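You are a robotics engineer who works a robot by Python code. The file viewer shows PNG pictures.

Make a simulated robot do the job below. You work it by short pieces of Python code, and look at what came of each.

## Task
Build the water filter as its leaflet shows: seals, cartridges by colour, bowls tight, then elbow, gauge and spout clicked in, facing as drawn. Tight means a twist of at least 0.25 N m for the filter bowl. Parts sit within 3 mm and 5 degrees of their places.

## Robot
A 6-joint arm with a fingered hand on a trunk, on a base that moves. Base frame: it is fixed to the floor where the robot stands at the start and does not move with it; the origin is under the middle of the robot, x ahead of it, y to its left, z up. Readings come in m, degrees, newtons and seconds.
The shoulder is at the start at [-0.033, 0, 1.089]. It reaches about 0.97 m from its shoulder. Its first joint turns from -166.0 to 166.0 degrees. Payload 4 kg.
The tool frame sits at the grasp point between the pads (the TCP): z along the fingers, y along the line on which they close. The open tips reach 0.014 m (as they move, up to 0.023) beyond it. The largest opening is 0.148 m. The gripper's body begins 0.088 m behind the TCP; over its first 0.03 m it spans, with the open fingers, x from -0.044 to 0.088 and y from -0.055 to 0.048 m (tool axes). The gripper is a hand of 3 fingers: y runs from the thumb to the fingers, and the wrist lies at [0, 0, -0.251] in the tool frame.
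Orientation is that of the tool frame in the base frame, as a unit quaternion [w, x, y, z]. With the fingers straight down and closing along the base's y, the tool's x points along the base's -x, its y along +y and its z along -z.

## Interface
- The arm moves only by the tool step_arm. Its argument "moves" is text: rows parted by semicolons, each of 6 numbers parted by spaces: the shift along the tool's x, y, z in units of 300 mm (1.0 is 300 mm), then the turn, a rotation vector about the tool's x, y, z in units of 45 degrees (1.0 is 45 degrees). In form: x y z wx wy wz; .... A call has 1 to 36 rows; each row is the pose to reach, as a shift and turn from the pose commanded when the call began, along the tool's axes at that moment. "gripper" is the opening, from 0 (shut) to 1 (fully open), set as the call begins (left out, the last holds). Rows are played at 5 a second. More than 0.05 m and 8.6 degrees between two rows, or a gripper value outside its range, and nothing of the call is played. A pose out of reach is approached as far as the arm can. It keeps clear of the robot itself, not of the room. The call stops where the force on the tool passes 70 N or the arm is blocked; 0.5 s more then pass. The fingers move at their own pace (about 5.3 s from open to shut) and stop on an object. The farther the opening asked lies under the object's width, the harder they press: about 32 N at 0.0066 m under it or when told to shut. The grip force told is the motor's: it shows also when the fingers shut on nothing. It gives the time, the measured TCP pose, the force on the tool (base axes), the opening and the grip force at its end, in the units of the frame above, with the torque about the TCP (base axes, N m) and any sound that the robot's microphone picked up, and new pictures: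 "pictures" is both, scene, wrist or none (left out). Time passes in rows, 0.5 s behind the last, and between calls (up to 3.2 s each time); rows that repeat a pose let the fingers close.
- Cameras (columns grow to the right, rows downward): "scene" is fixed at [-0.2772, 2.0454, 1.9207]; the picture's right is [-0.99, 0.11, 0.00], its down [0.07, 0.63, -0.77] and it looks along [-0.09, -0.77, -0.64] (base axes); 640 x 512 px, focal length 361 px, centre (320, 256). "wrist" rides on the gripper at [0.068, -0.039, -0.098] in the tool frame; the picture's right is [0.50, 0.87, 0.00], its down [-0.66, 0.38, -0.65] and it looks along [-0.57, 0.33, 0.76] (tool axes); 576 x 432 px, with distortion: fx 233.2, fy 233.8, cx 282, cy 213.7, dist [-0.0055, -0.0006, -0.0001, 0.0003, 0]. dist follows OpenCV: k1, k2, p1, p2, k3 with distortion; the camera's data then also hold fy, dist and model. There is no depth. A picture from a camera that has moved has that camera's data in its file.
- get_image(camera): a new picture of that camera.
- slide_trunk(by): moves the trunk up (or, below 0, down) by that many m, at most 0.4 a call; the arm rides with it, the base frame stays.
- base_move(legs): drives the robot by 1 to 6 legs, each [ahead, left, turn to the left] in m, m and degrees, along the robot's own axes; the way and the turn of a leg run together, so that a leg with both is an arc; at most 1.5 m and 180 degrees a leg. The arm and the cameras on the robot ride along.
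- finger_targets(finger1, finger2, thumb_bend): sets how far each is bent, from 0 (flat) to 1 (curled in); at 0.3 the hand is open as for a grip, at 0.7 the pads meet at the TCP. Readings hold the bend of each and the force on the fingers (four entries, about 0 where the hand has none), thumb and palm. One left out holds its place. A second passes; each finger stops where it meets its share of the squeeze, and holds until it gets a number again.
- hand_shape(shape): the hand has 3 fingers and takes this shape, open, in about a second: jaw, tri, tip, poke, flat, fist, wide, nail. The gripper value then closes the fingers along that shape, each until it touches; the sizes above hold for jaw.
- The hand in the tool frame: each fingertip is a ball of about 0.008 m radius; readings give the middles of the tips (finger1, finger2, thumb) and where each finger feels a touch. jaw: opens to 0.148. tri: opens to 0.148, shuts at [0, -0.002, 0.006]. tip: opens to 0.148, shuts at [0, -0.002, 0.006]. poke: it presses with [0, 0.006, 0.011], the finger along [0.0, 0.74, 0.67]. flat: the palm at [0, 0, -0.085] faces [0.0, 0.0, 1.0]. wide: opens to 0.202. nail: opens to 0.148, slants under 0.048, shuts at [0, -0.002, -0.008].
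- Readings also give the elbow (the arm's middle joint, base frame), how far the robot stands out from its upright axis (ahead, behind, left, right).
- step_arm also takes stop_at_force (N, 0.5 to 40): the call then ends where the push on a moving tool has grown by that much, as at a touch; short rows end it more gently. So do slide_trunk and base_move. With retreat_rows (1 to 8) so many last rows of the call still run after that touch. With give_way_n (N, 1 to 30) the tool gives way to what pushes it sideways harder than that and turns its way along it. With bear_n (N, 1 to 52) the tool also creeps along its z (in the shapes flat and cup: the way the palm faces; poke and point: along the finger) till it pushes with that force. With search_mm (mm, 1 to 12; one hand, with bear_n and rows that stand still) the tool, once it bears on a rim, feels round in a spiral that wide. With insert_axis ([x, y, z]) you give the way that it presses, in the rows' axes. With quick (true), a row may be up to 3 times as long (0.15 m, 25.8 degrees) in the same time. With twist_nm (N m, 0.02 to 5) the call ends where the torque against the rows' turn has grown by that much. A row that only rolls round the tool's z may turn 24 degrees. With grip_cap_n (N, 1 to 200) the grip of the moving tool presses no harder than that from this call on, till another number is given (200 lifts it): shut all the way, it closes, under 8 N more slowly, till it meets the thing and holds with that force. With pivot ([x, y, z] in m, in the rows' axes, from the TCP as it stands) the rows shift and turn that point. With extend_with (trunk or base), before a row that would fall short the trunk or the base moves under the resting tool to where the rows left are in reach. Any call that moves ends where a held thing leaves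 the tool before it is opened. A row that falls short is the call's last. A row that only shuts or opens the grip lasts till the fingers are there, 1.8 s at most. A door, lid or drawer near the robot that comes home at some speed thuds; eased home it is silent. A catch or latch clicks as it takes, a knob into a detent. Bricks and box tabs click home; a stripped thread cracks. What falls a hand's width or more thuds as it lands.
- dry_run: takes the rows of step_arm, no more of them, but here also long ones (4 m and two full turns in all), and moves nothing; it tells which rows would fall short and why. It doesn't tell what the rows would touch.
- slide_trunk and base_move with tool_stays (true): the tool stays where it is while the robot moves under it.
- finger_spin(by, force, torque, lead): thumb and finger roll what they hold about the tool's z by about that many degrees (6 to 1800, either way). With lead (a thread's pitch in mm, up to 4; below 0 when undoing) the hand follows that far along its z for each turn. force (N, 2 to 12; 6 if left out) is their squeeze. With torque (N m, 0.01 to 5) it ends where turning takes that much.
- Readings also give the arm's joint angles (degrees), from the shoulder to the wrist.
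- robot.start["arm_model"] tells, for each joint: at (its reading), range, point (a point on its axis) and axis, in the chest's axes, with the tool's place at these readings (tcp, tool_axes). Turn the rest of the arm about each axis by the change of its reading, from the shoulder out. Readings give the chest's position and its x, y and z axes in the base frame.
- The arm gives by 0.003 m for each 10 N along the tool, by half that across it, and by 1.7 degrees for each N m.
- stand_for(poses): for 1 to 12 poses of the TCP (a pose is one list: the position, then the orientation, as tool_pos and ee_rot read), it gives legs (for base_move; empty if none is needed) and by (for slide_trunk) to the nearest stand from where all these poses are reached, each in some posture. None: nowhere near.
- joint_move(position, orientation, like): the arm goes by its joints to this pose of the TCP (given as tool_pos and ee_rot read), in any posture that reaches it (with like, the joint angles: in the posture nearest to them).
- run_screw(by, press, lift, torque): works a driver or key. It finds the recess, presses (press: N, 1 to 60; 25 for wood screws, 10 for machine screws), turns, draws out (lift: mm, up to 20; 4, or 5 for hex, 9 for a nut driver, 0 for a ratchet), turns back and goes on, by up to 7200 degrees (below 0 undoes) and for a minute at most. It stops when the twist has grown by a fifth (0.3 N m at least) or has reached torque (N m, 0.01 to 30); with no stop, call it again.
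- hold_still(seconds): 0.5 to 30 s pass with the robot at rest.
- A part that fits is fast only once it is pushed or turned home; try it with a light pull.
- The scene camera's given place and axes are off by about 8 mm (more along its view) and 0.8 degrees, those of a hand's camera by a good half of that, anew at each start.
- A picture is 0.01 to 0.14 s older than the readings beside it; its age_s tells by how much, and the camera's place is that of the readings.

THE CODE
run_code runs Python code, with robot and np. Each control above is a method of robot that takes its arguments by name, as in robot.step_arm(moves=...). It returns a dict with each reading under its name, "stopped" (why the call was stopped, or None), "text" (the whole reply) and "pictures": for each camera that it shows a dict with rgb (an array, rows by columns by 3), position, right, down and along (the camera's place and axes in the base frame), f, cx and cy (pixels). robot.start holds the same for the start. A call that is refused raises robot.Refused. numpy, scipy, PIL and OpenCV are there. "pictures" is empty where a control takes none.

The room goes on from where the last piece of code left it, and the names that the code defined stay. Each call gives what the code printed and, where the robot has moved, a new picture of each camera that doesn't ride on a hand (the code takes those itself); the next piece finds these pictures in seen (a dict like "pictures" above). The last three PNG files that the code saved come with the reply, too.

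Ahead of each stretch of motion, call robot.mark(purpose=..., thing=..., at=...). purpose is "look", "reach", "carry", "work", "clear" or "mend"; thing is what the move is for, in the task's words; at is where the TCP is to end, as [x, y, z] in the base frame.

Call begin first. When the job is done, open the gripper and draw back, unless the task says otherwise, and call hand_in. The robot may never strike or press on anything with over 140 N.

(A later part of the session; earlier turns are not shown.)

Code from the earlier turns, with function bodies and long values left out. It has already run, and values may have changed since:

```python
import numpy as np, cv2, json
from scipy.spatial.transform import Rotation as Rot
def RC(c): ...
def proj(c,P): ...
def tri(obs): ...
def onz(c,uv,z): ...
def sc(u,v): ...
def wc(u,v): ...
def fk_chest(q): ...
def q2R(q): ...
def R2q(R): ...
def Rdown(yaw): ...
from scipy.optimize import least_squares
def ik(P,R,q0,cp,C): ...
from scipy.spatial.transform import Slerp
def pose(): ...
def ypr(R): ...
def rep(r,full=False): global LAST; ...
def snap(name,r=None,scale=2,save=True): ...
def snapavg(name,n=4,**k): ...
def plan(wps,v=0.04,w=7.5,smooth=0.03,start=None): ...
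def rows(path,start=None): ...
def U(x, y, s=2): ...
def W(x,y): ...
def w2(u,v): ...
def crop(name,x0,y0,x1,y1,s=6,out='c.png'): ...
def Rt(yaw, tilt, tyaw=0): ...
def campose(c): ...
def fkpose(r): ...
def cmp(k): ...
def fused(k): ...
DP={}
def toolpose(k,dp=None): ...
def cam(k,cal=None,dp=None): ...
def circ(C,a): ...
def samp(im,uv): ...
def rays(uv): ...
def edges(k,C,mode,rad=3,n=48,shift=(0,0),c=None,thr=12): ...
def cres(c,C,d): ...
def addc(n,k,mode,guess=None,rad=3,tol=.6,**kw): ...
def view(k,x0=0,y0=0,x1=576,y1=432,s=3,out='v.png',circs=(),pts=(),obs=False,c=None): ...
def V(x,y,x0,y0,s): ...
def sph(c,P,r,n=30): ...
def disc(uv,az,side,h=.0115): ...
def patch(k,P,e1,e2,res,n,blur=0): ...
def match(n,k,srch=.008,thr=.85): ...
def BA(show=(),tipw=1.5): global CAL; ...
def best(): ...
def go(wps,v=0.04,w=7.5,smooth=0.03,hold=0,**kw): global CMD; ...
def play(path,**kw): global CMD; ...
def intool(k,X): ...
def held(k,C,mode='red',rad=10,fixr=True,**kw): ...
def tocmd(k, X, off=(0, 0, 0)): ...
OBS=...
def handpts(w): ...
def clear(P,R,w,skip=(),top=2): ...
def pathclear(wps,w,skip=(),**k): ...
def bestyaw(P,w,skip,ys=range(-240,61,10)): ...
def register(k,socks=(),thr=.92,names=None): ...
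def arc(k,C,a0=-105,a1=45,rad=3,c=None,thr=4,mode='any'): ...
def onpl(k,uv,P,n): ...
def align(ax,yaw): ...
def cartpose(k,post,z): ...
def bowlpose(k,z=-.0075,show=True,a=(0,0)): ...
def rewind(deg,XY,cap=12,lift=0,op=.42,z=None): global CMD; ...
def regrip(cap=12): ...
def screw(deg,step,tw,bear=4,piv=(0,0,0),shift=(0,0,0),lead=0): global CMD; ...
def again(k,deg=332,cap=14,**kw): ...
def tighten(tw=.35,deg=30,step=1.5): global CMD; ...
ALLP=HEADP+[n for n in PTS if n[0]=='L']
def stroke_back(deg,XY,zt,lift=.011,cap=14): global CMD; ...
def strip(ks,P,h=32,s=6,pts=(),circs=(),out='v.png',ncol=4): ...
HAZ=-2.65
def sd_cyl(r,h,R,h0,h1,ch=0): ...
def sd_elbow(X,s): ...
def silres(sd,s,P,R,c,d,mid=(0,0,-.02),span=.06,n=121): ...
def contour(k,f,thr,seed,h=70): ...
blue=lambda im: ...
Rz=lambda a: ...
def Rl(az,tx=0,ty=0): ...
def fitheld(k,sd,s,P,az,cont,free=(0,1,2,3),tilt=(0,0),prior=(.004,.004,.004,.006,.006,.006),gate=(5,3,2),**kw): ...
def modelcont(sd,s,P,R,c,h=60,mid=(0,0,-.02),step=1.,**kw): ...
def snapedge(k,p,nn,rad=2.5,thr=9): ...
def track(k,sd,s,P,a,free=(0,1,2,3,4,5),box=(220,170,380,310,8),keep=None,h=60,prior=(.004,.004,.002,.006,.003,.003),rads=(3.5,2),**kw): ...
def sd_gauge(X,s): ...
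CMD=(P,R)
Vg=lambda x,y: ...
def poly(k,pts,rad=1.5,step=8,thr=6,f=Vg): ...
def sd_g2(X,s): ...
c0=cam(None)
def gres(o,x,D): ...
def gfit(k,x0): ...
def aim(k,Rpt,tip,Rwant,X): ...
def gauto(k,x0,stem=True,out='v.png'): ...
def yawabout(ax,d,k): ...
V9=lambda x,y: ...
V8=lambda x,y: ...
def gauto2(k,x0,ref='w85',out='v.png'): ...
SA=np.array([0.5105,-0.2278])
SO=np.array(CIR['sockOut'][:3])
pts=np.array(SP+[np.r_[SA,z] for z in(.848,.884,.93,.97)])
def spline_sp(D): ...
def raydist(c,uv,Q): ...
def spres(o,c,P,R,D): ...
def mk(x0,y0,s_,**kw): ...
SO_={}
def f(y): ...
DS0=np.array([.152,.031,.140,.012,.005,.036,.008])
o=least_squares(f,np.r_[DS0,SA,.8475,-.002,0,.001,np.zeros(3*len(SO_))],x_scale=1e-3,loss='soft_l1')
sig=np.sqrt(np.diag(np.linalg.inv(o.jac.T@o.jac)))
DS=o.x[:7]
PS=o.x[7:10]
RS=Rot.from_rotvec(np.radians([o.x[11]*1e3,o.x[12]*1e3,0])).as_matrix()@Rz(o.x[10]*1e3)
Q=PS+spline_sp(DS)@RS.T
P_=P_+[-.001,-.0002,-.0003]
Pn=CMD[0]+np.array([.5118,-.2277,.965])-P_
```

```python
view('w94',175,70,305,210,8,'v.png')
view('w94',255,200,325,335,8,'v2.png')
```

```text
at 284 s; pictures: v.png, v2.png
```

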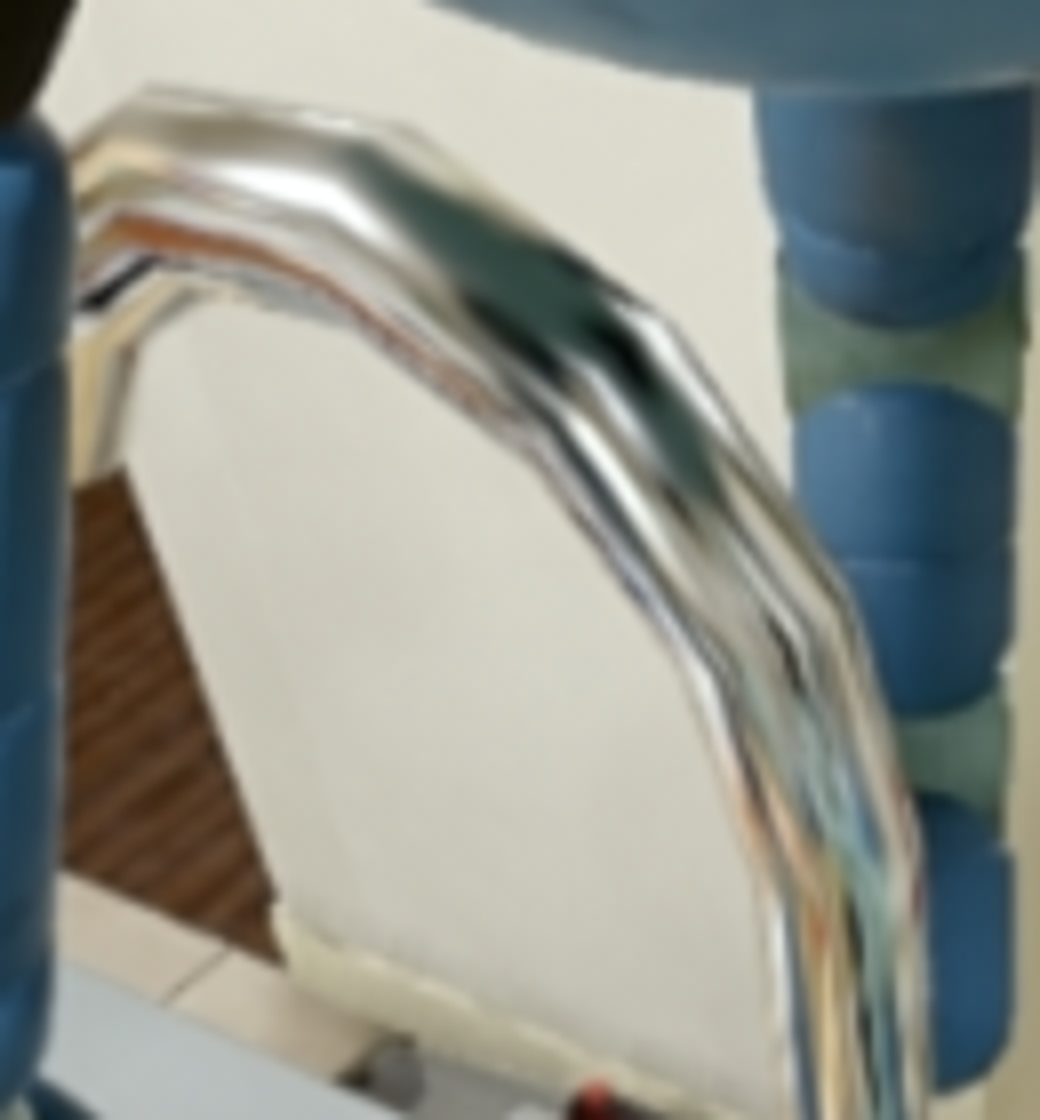

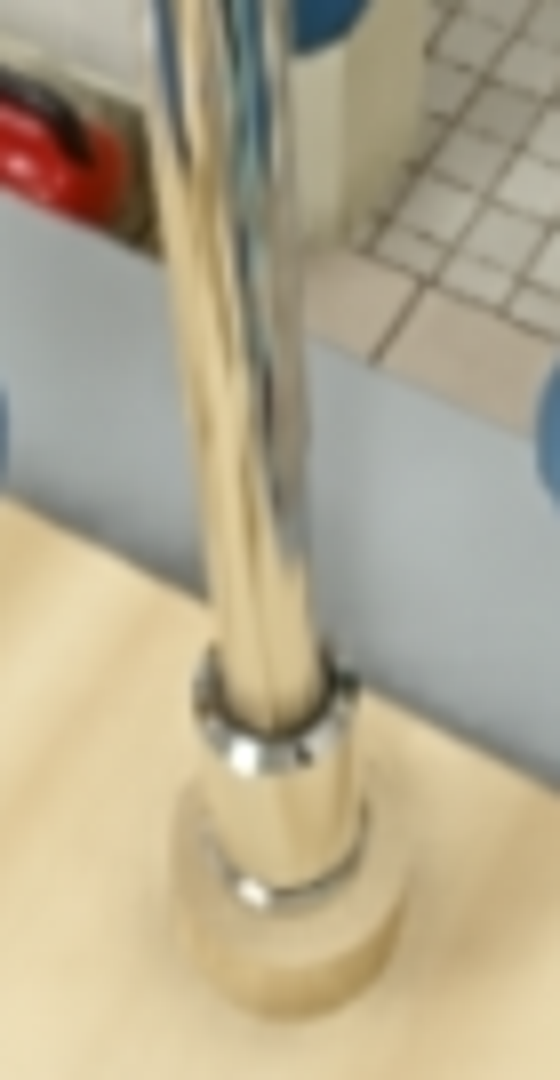

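```python
def spline_sp(D):
    H,Ra,th,Rb,rt,hc,rc=D;a=np.linspace(0,np.radians(th*1e3),7)
    return np.vstack([[0,0,0],np.c_[Ra*(1-np.cos(a)),0*a,H+Rb*np.sin(a)]])
def kinks(c,Q,rt):
    out={}
    for i in range(1,7):
        t=(Q[i]-Q[i-1])/np.linalg.norm(Q[i]-Q[i-1]);t2=(Q[i+1]-Q[i])/np.linalg.norm(Q[i+1]-Q[i]);b=t-t2;t=t+t2
        n=np.cross(t,Q[i]-c['position']);n/=np.linalg.norm(n);n*=np.sign(n@b)
        out['o',i-1]=proj(c,Q[i]+n*rt)[0];out['i',i-1]=proj(c,Q[i]-n*rt)[0]
    return out
_sp=spres
def spres2(o,c,P,R,D):
    r=[_sp(o,c,P,R,D)]
    if 'k' in o:
        K=kinks(c,P+spline_sp(D)@R.T,D[4]);r+=[(K[n]-uv)*.5 for n,uv in o['k'].items()]
    return np.concatenate(r)
def mrg(a,b):
    o=dict(a)
    for n,v in b.items(): o[n]=np.vstack([o[n],v]) if n in o else v
    return o
SO_['w94']=mrg(mk(175,70,8,s=[(90,135),(120,108),(200,88),(280,100),(360,114),(460,166),(540,226),(620,286),(710,388),(770,478),(820,552),(868,665),(897,770),(928,950),(932,1080),(760,950),(768,1080),(735,825),(695,720),(640,615),(570,520),(480,428),(400,368),(320,325),(250,311),(170,326),(131,400),(127,450)]),
   mk(255,200,8,s=[(165,280),(185,430),(207,590),(302,280),(308,430),(318,580)],c=[(193,700),(360,692),(368,825),(205,850)],ctop=(276,692),cbot=(286,838)))
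SO_['w94']['k']={n:np.array(V(*p,175,70,8)) for n,p in {('o',1):(845,590),('o',2):(658,312),('o',3):(400,122),('o',4):(150,84),('i',1):(668,655),('i',2):(527,462),('i',3):(355,333),('i',4):(205,303),('i',5):(135,352)}.items()}
def f(y):
    D=y[:7];P=y[7:10];R=Rot.from_rotvec(np.radians([y[11]*1e3,y[12]*1e3,0])).as_matrix()@Rz(y[10]*1e3);dps=y[13:].reshape(-1,3)
    return np.concatenate([(D-DS0)/[.02,.01,.02,.01,.001,.003,.001],[(P[2]-.8475)/.0007,(D[1]-D[3])/.0003],dps.ravel()/.001]+[spres2(o,cam(k,None,DP.get(k,np.zeros(6))+np.r_[d,0,0,0]),P,R,D)/{'w78':3,'w94':.4}.get(k,.7) for (k,o),d in zip(SO_.items(),dps)])
DS0=np.array([.152,.03,.158,.03,.005,.036,.008])
o=least_squares(f,np.r_[DS0,SA,.8475,-.002,0,.001,np.zeros(3*len(SO_))],x_scale=1e-3,loss='soft_l1');sig=np.sqrt(np.diag(np.linalg.inv(o.jac.T@o.jac)))
print((o.x*1e3).round(1));print((sig*1e3).round(1));print(np.median(abs(o.fun)),abs(o.fun).max());print((o.fun[-59:]*.4).round(1))
DS=o.x[:7];PS=o.x[7:10];RS=Rot.from_rotvec(np.radians([o.x[11]*1e3,o.x[12]*1e3,0])).as_matrix()@Rz(o.x[10]*1e3)
Q=PS+spline_sp(DS)@RS.T;P_,R_=toolpose('w94');P_=P_+o.x[-3:];print('riser',PS+RS@[0,0,.113],'tcp',P_)
def sfit(k,x0,pri=(.01,.01,.004,.02,.01,.01)):
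    o=least_squares(lambda x:np.r_[spres2(SO_[k],c0,x[:3],Rl(*x[3:]*1e3),DS)/.4,(x-x0)/pri],x0,x_scale=1e-3,loss='soft_l1');x=o.x;R=Rl(*x[3:]*1e3);tip=x[:3]+R@[0,0,-.017]
    sig=np.sqrt(np.diag(np.linalg.inv(o.jac.T@o.jac)));P_,R_=toolpose(k);Rw=R_@R;SX[k]=x
    print(k,(x*1e3).round(1),'sig',(sig*1e3).round(1),np.median(abs(o.fun)).round(2),'at grip',x[:3]+R[:,2]*(.005-x[2])/R[2,2],'world tip',P_+R_@tip,'up',Rw[:,2],'az',np.degrees(np.arctan2(Rw[1,0],Rw[0,0])).round(1));return x,R,tip
SX={}
x,Rst,tips=sfit('w94',np.r_[R_.T@(PS-P_),.09,0,0])
```

```text
[ 151.4   29.9  157.1   29.9    4.8   37.7    8.6  510.2 -227.6  848.3   -2.2    0.     1.8   -0.8   -0.    -0.2    0.4    0.3   -2.1    0.7   -1.1    0.1
    0.4    0.5    0.1   -0.3   -0.1   -0.1   -0.4    0.1   -0.1]
[1.  0.2 0.7 0.3 0.  1.  0.2 0.6 0.6 1.1 0.4 0.1 0.1 0.6 0.6 0.8 1.1 0.7 0.8 0.8 0.9 0.9 0.6 0.8 0.6 0.7 0.9 0.7 0.6 0.6 0.6]
0.5599789911545372 4.7521686034331525
[-0.8  0.3  0.4  0.2  0.1 -0.  -0.1 -0.1 -0.4 -0.5 -0.1 -0.1  0.9  0.6 -0.2  1.  -0.2  0.1 -0.1 -0.2 -0.2 -0.3  0.1  0.2 -0.  -0.4  0.2  0.5  0.6  0.6  0.3
  0.   0.3 -0.3  0.2  0.8  1.2  0.2 -0.3 -0.3  0.   0.2  0.7 -0.1 -0.3 -0.3 -0.4  0.3 -0.2 -0.6 -0.6 -0.1 -0.1  0.6  0.4 -0.4  0.6 -0.7  1.4]
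riser [ 0.5138 -0.2276  0.9613] tcp [ 0.5111 -0.2294  0.9659]
w94 [  2.3  -1.2 117.6  89.5   2.    0.3] sig [0.3 0.3 0.2 0.4 0.2 0.2] 0.69 at grip [0.0018 0.0027 0.005 ] world tip [ 0.51   -0.2277  0.8314] up [ 0.033  -0.0014  0.9995] az -2.1
at 284 s; pictures: none, as the robot has not moved
```

```python
Pn=CMD[0]+[.0002,.0018,0]
robot.mark(purpose='reach',thing='spout',at=list(Pn))
r=play([(Pn,CMD[1])]*4,gripper=0.0,grip_cap_n=18)
print(r['fingertips'])
snapavg('w95',n=6,save=False)
register('w95',(),names=ALLP,thr=.9)
view('w95',175,70,305,210,8,'v.png')
view('w95',255,200,325,335,8,'v2.png')
```

```text
t 285.7 stop None pos [ 0.5131 -0.2284  0.968 ] ypr [-92.43  -0.32   0.17] F [-0.2, 0.5, 0.3] M [0.02, -0.02, -0.01] w 0.006 gf 0.0 ff [0.3, 0.1, 0.0, 0.0, 0.3, 0.0]
  extra {'mean force': [-0.32, 0.1, -0.17], 'touch': [[0.0044, 0.0042, 0.0055], None, [0.0002, -0.004, 0.0074]], "joints allow a turn about the tool's z of": [200.0, -130.0]}
  best [ 0.5127 -0.229   0.9671] best-cmd [-1.4 -2.3  4. ] [-0.33 -0.17  0.15]
[[0.0113, 0.0071, 0.0063], [-0.0108, 0.0069, 0.0074], [-0.0009, -0.0115, 0.0064]]
{'H7': 0.93, 'H8': 0.95}
w95 dp [-0.4  0.9 -0.4] [0.01 0.01 0.01] res [ 0.1  0.2 -0.1 -0.6]
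at 286 s; pictures: scene, v.png, v2.png
```

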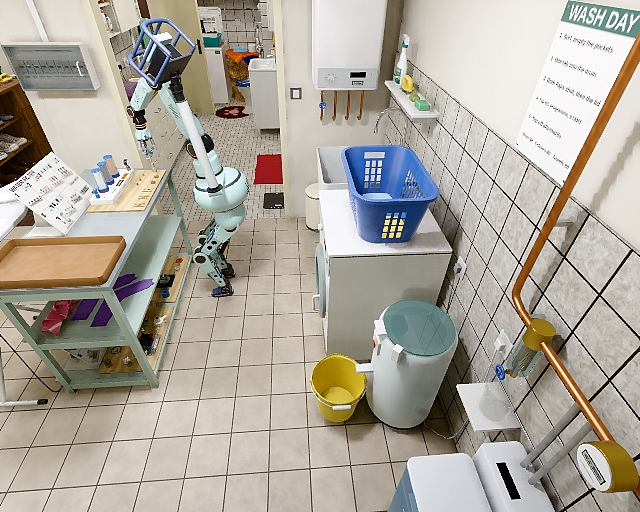

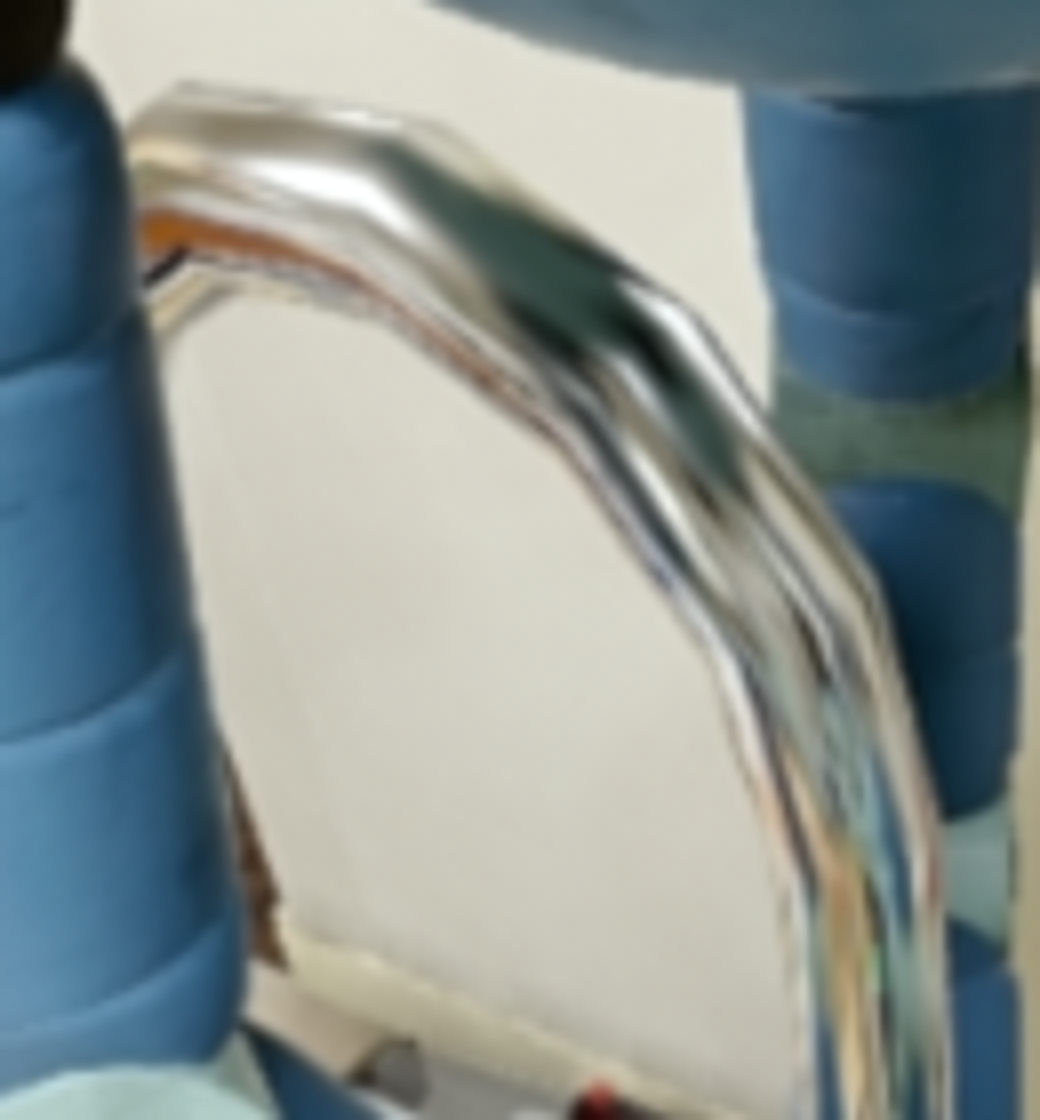

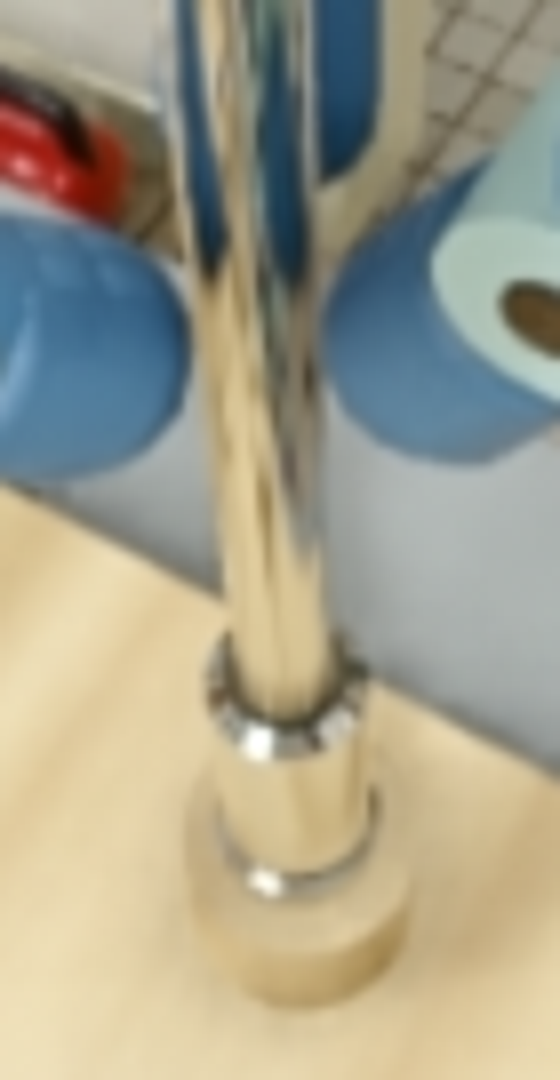

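```python
r=robot.get_image(camera='wrist');print(r.get('t'),r.get('finger forces'))
r=play([CMD]*2)
print(r['fingertips'])
snapavg('w96',n=6,save=False)
register('w96',(),names=ALLP,thr=.9)
view('w96',175,70,305,210,8,'v.png')
view('w96',255,200,325,335,8,'v2.png')
```

```text
None None
t 286.4 stop None pos [ 0.513  -0.2284  0.9676] ypr [-92.43  -0.32   0.17] F [-0.7, -0.5, 0.3] M [-0.03, 0.03, 0.01] w 0.0029 gf 12.7 ff [11.7, 11.3, 0.0, 0.0, 11.7, 0.1]
  extra {'mean force': [-0.03, 0.2, 0.37], 'touch': [[0.0054, 0.004, 0.0065], [-0.0041, 0.0037, 0.0063], [-0.0007, -0.0027, 0.0056]], "joints allow a turn about the tool's z of": [200.0, -130.0]}
  best [ 0.5128 -0.2285  0.9664] best-cmd [-1.4 -1.8  3.3] [-0.3  -0.13  0.2 ]
[[0.0102, 0.006, 0.0058], [-0.009, 0.0052, 0.0058], [-0.0005, -0.009, 0.0058]]
{'H7': 0.92, 'H8': 0.95}
w96 dp [-0.3  0.5 -0.3] [0.   0.01 0.01] res [ 0.1  0.2 -0.1 -0.6]
at 286 s; pictures: scene, v.png, v2.png
```

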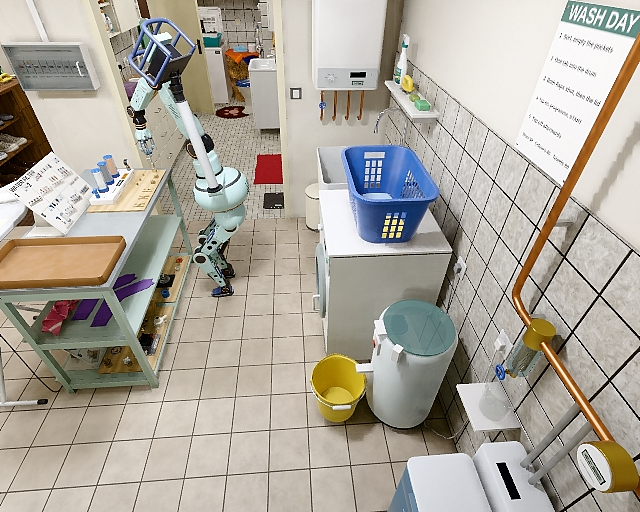

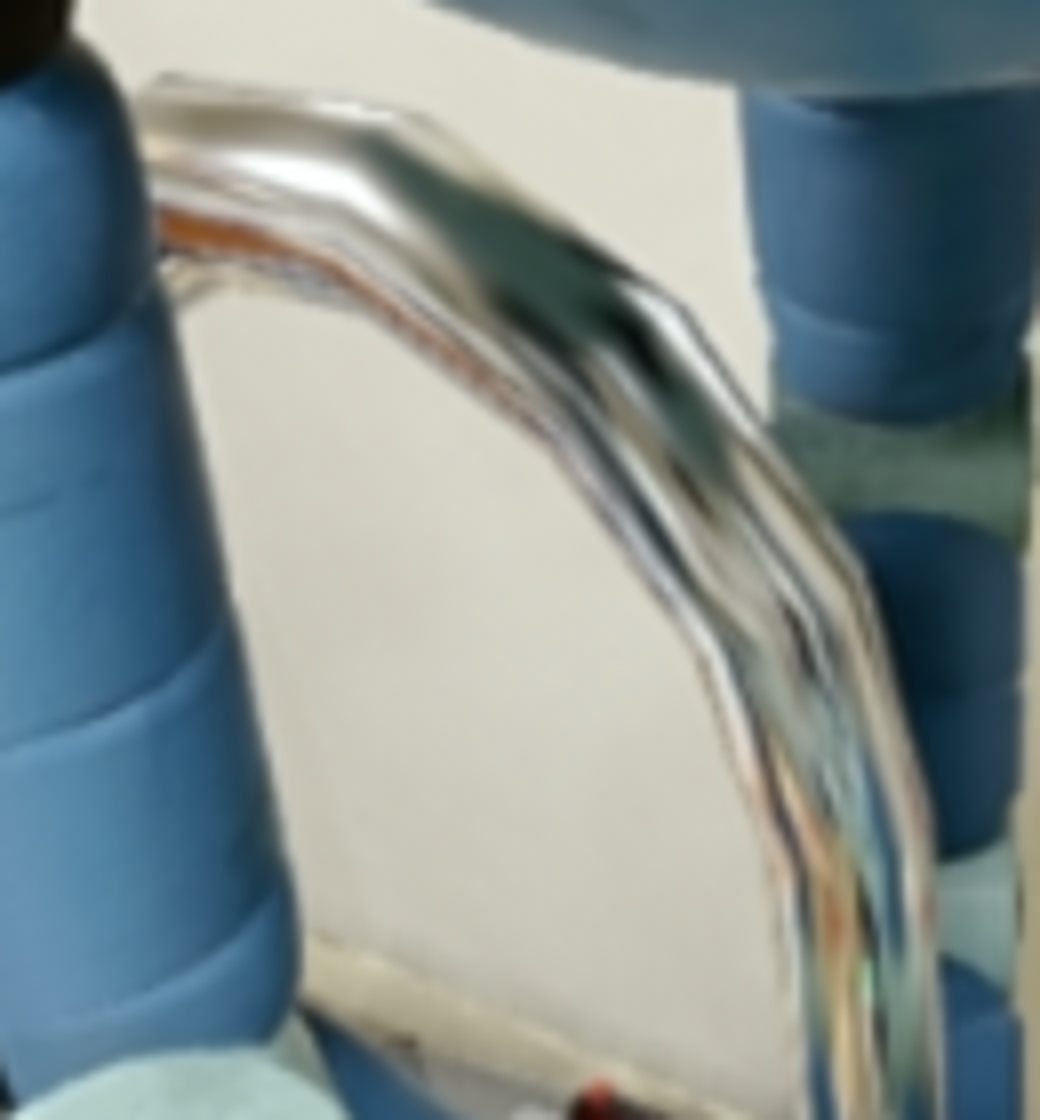

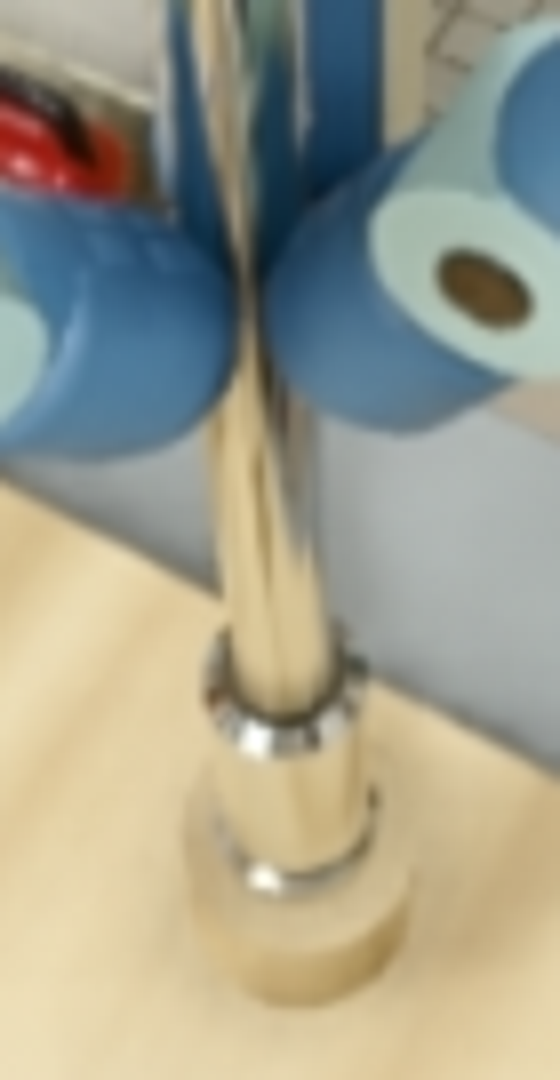

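```python
def sobs(k,s1,kk,s2,**kw):
    SO_[k]=mrg(mk(175,70,8,s=s1),mk(255,200,8,s=s2,**kw));SO_[k]['k']={(n[0],int(n[1])):np.array(V(*p,175,70,8)) for n,p in kk.items()}
sobs('w96',[(220,75),(300,88),(380,102),(480,157),(560,216),(640,277),(720,367),(780,455),(840,545),(885,665),(912,760),(938,930),(944,1080),(775,950),(750,820),(705,700),(650,602),(580,505),(500,420),(420,360),(340,313),(270,298)],
  dict(o1=(860,578),o2=(677,303),o3=(418,110),o4=(165,70),i1=(682,645),i2=(543,452),i3=(372,322),i4=(220,290)),[(212,470),(222,580),(318,470),(328,580)],c=[(202,685),(369,678),(378,808),(215,838)],ctop=(285,678),cbot=(296,823))
sfit('w96',SX['w94'])
robot.mark(purpose='carry',thing='spout',at=[*SO[:2],1.031])
r=go([(CMD[0]+[.0012,0,.04],None)],v=.008,stop_at_force=8)
print(r['fingertips'])
snapavg('w97',n=6,save=False)
register('w97',(),names=ALLP,thr=.9)
view('w97',175,70,305,210,8,'v.png')
view('w97',255,200,325,335,8,'v2.png')
```

```text
w96 [  0.3  -1.3 117.   90.3   1.7  -0.4] sig [0.3 0.3 0.2 0.5 0.1 0.2] 0.35 at grip [0.0011 0.002  0.005 ] world tip [ 0.5106 -0.2281  0.8319] up [0.0282 0.0105 0.9995] az -2.8
t 288.6 stop None pos [ 0.513  -0.2271  1.0057] ypr [-92.43  -0.32   0.17] F [0.5, 0.2, -0.2] M [-0.01, 0.01, -0.03] w 0.0033 gf 18.2 ff [17.0, 15.9, 0.1, 0.0, 16.1, 0.0]
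  extra {'touch': [[0.0049, 0.004, 0.0065], [-0.0047, 0.0037, 0.0064], [-0.0005, -0.0031, 0.0059]], "joints allow a turn about the tool's z of": [200.0, -130.0]}
  best [ 0.5138 -0.2271  1.0051] best-cmd [-1.6 -0.4  2. ] [-0.3  -0.12  0.16]
[[0.0102, 0.006, 0.0058], [-0.009, 0.0052, 0.0058], [-0.0002, -0.0081, 0.0054]]
{'H7': 0.93, 'H8': 0.96}
w97 dp [-0.2  0.9 -0.1] [0.01 0.   0.01] res [ 0.1  0.2 -0.1 -0.5]
at 289 s; pictures: scene, v.png, v2.png
```

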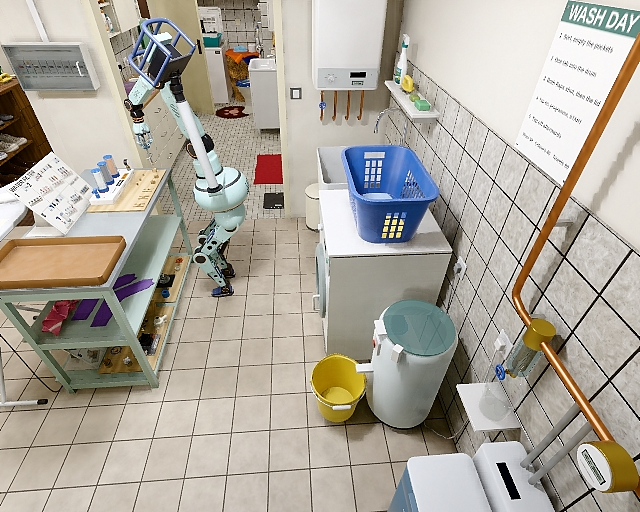

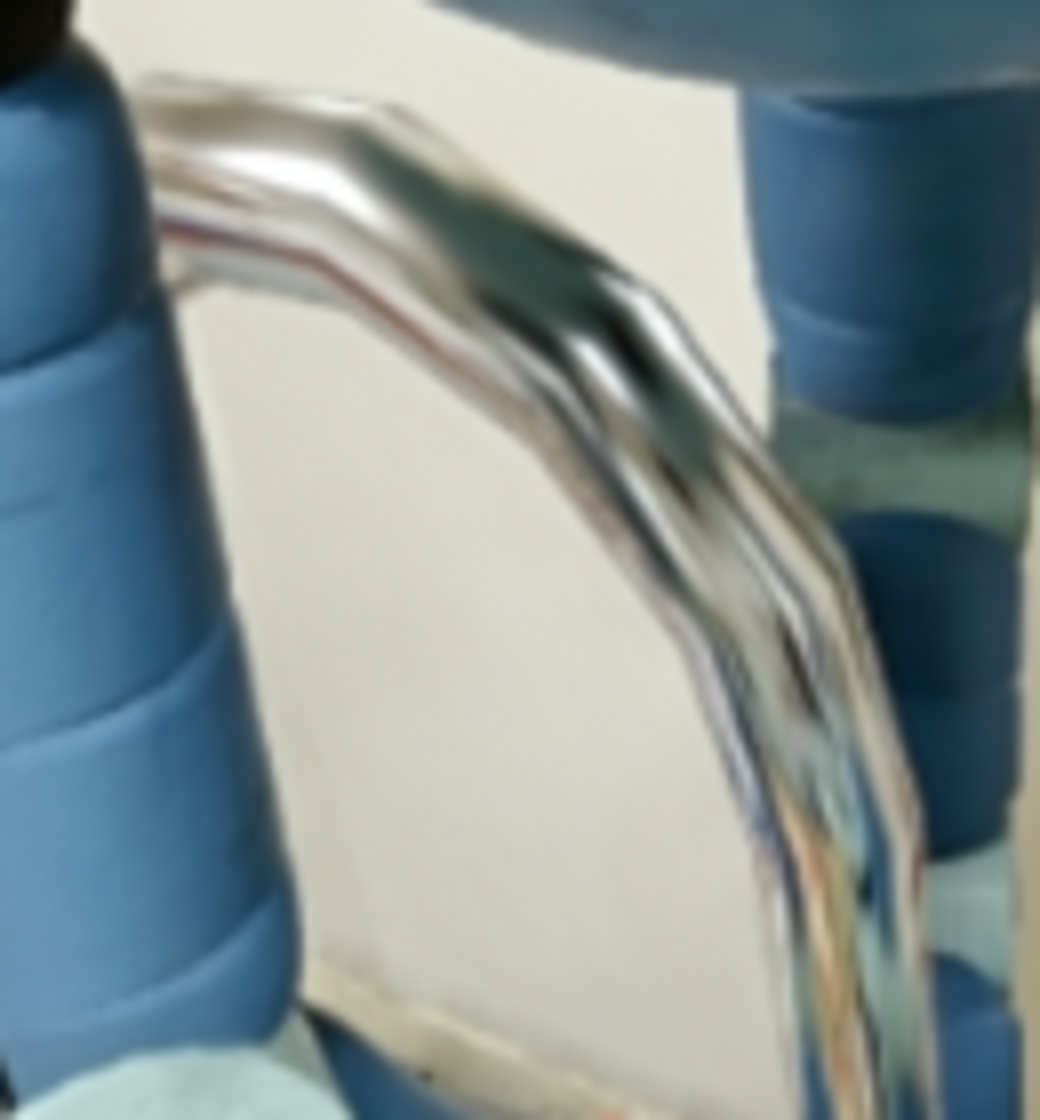

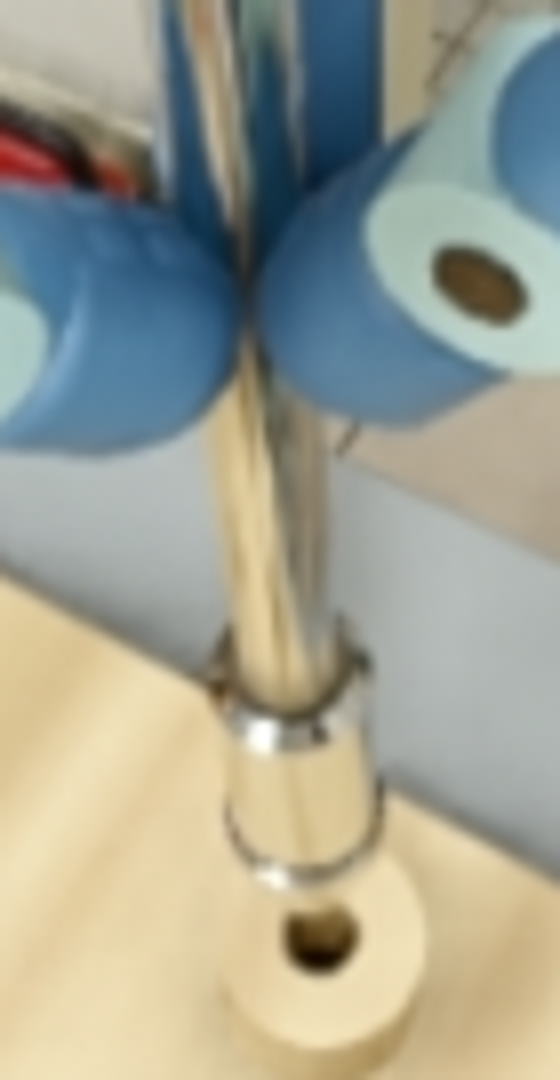

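```python
sobs('w97',[(220,76),(300,88),(370,99),(470,158),(550,218),(625,274),(705,360),(770,455),(825,535),(872,660),(902,760),(932,930),(938,1080),(768,950),(742,820),(695,700),(640,602),(570,503),(490,420),(410,360),(330,311),(260,297)],
  dict(o1=(846,568),o2=(658,296),o3=(400,104),o4=(148,68),i1=(670,640),i2=(527,446),i3=(355,316),i4=(203,288)),[(211,470),(223,580),(322,470),(334,580)],c=[(208,680),(373,668),(386,803),(223,825)],ctop=(290,672),cbot=(304,817))
x,Rst,tips=sfit('w97',SX['w96'])
Pn,Rn=aim('w97',Rst,tips,Rz(HAZ-90),SO+[0,0,.009]);print(Pn,ypr(Rn))
sl=Slerp([0,1],Rot.from_matrix([CMD[1],Rn]))
wps=[((.57,-.238,1.04),sl(.25).as_matrix()),((.68,-.24,1.05),sl(.8).as_matrix()),(Pn+[0,-.002,.014],Rn),(Pn,Rn)]
path=plan(wps,v=.022,w=6.5,start=CMD)
sk=[n for n in OBS if 'spout' in n]
print(len(path),pathclear(wps,.006,sk))
for P,R in path:
    T=P+R@tips;print(T.round(3),round(np.hypot(*(T[:2]-[.6473,-.1855]))-.0215-.009,3))
```

```text
w97 [ -0.6  -1.8 116.7  90.2   2.2  -0.7] sig [0.3 0.3 0.2 0.5 0.2 0.2] 0.45 at grip [0.0008 0.0024 0.005 ] world tip [ 0.5118 -0.2274  0.8711] up [0.036  0.0158 0.9992] az -2.7
[ 0.7273 -0.187   1.0269] [177.4286   1.0006   2.0208]
16 (38.7, 'bowlR')
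[ 0.521 -0.229  0.875] 0.103
[ 0.537 -0.232  0.885] 0.089
[ 0.553 -0.235  0.896] 0.076
[ 0.569 -0.238  0.904] 0.064
[ 0.584 -0.239  0.907] 0.053
[ 0.598 -0.239  0.909] 0.042
[ 0.613 -0.239  0.91 ] 0.033
[ 0.628 -0.24   0.912] 0.027
[ 0.642 -0.24   0.913] 0.024
[ 0.657 -0.241  0.914] 0.026
[ 0.672 -0.24   0.915] 0.029
[ 0.686 -0.234  0.915] 0.032
[ 0.701 -0.22   0.912] 0.034
[ 0.715 -0.205  0.909] 0.04
[ 0.726 -0.193  0.9  ] 0.048
[ 0.729 -0.189  0.893] 0.051
at 289 s; pictures: none, as the robot has not moved
```

```python
robot.mark(purpose='carry',thing='spout',at=list(Pn))
r=play(path)
print(r['fingertips'])
snapavg('w98',n=8,scale=2,save=True)
register('w98',(),names=ALLP,thr=.88)
view('w98',175,70,305,210,8,'v.png')
view('w98',255,200,325,335,8,'v2.png',circs=[[*SO,.0108],[*SO[:2],.8667,.0108]])
```

```text
t 292.3 stop None pos [ 0.7278 -0.1866  1.0304] ypr [177.62   1.42   2.26] F [0.1, -0.2, -1.1] M [0.03, -0.01, 0.0] w 0.0034 gf 12.8 ff [17.5, 16.6, 0.0, 0.1, 15.7, 0.0]
  extra {'touch': [[0.0067, 0.0043, 0.0054], [-0.004, 0.0035, 0.0065], [0.0002, -0.0027, 0.0056]], "joints allow a turn about the tool's z of": [90.0, -240.0]}
  best [ 0.7278 -0.1865  1.0302] best-cmd [0.5 0.5 3.3] [-0.29 -0.44  0.18]
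[[0.0102, 0.006, 0.0058], [-0.0083, 0.0062, 0.0058], [-0.0002, -0.0081, 0.0054]]
{'H4': 0.97}
w98 dp [0.2 0.7 0.1] [ 0.01 -0.   -0.01] res [-0.1 -0.1]
at 292 s; pictures: scene, w98.png, v.png, v2.png
```

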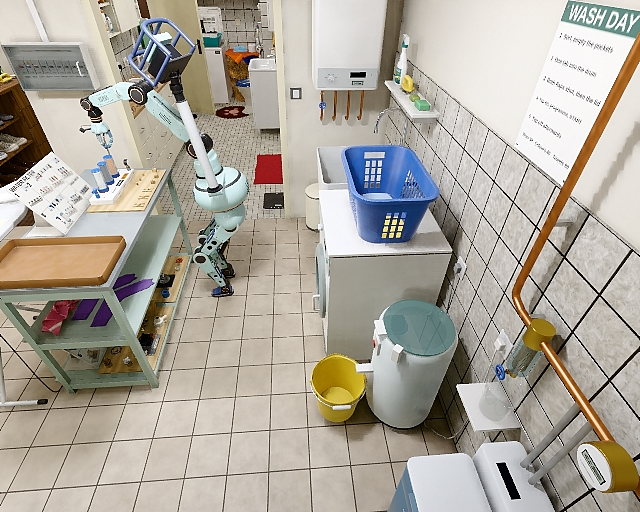

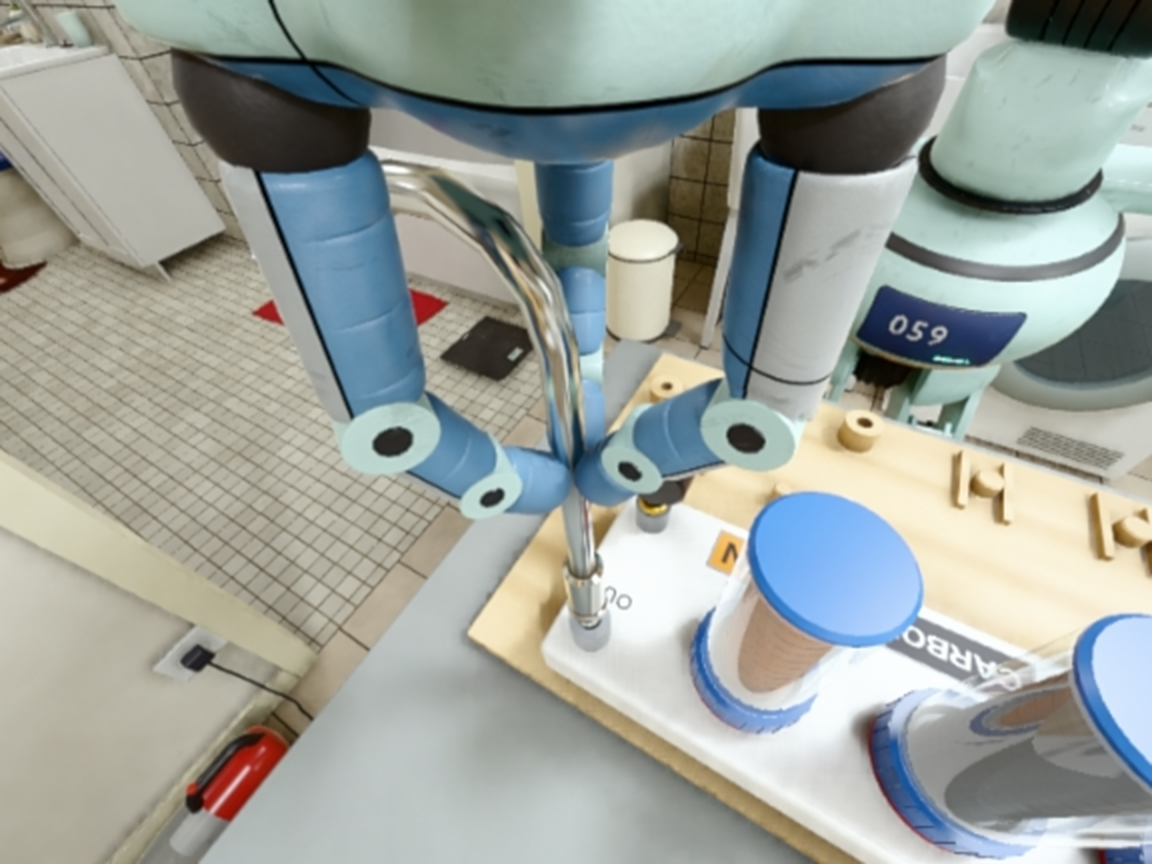

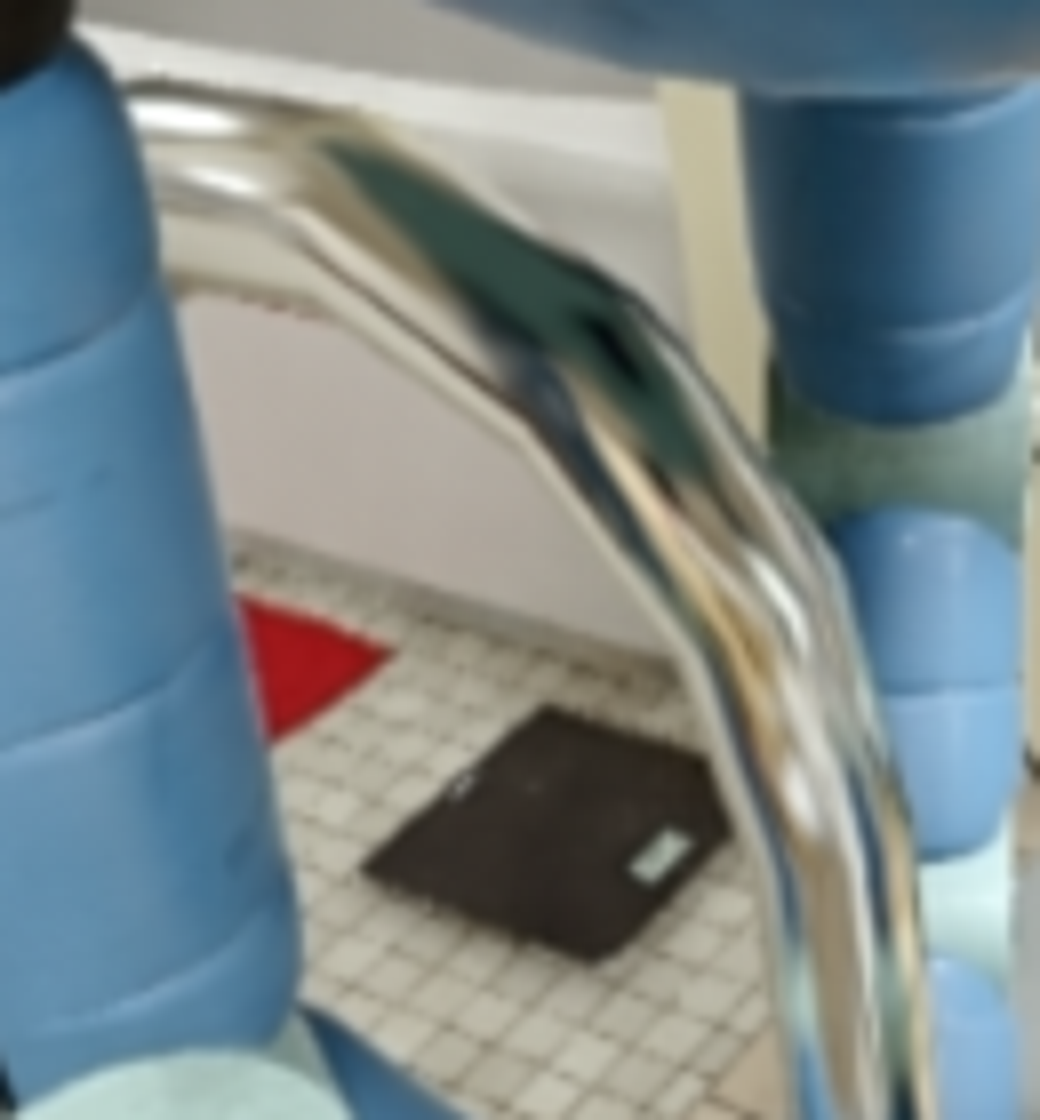

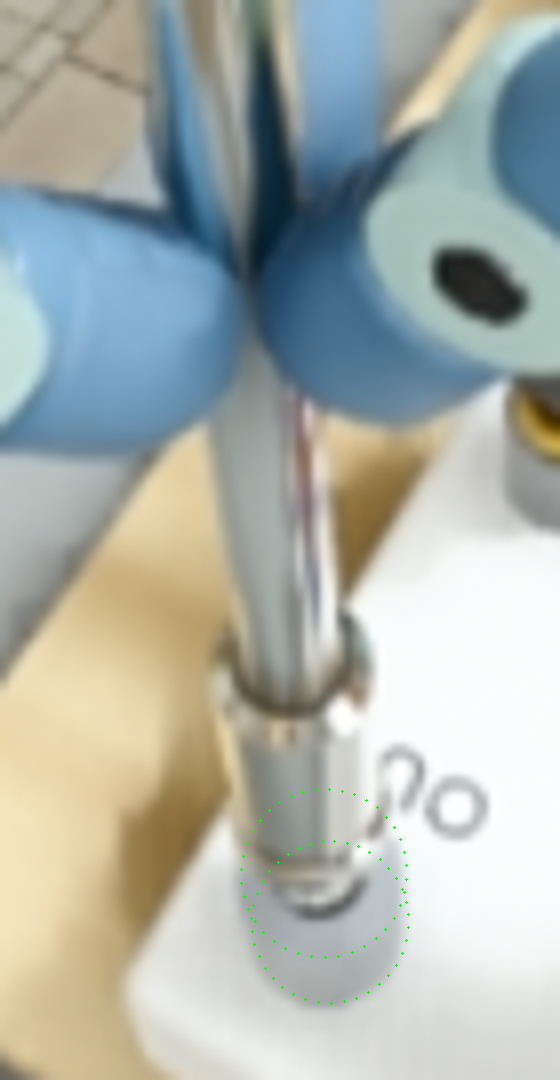

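```python
view('w98',272,270,318,332,16,'v.png')
view('w97',272,270,318,332,16,'v2.png')
sobs('w98',[(200,83),(280,96),(340,106),(450,165),(530,222),(610,276),(690,358),(755,450),(815,535),(864,660),(895,760),(926,930),(932,1080),(765,950),(733,820),(690,710),(628,602),(557,503),(470,420),(390,363),(300,316),(240,304)],
  dict(o1=(835,566),o2=(642,298),o3=(378,110),i1=(660,642),i2=(512,450),i3=(338,322)),[(211,470),(226,580),(326,470),(341,580)],c=[(211,676),(377,664),(392,800)],ctop=(294,668),cbot=(312,815))
x,Rst,tips=sfit('w98',SX['w97'])
P_,R_=toolpose('w98');T=P_+R_@tips;B=P_+R_@x[:3]
view('w98',272,270,318,332,16,'v3.png',circs=[[*SO,.0108],[*SO[:2],.8667,.0108],[*SO,.0049]],pts=list(circ([*T,.0037],np.linspace(0,6.28,14)))+list(circ([*B,.0086],np.linspace(0,6.28,24))))
```

```text
w98 [ -1.3  -2.4 116.7  89.    2.6  -1. ] sig [0.4 0.3 0.3 0.6 0.2 0.2] 0.4 at grip [0.0006 0.0026 0.005 ] world tip [ 0.7295 -0.1877  0.8963] up [-0.0083 -0.0048  1.    ] az -91.5
at 292 s; pictures: v.png, v2.png, v3.png
```

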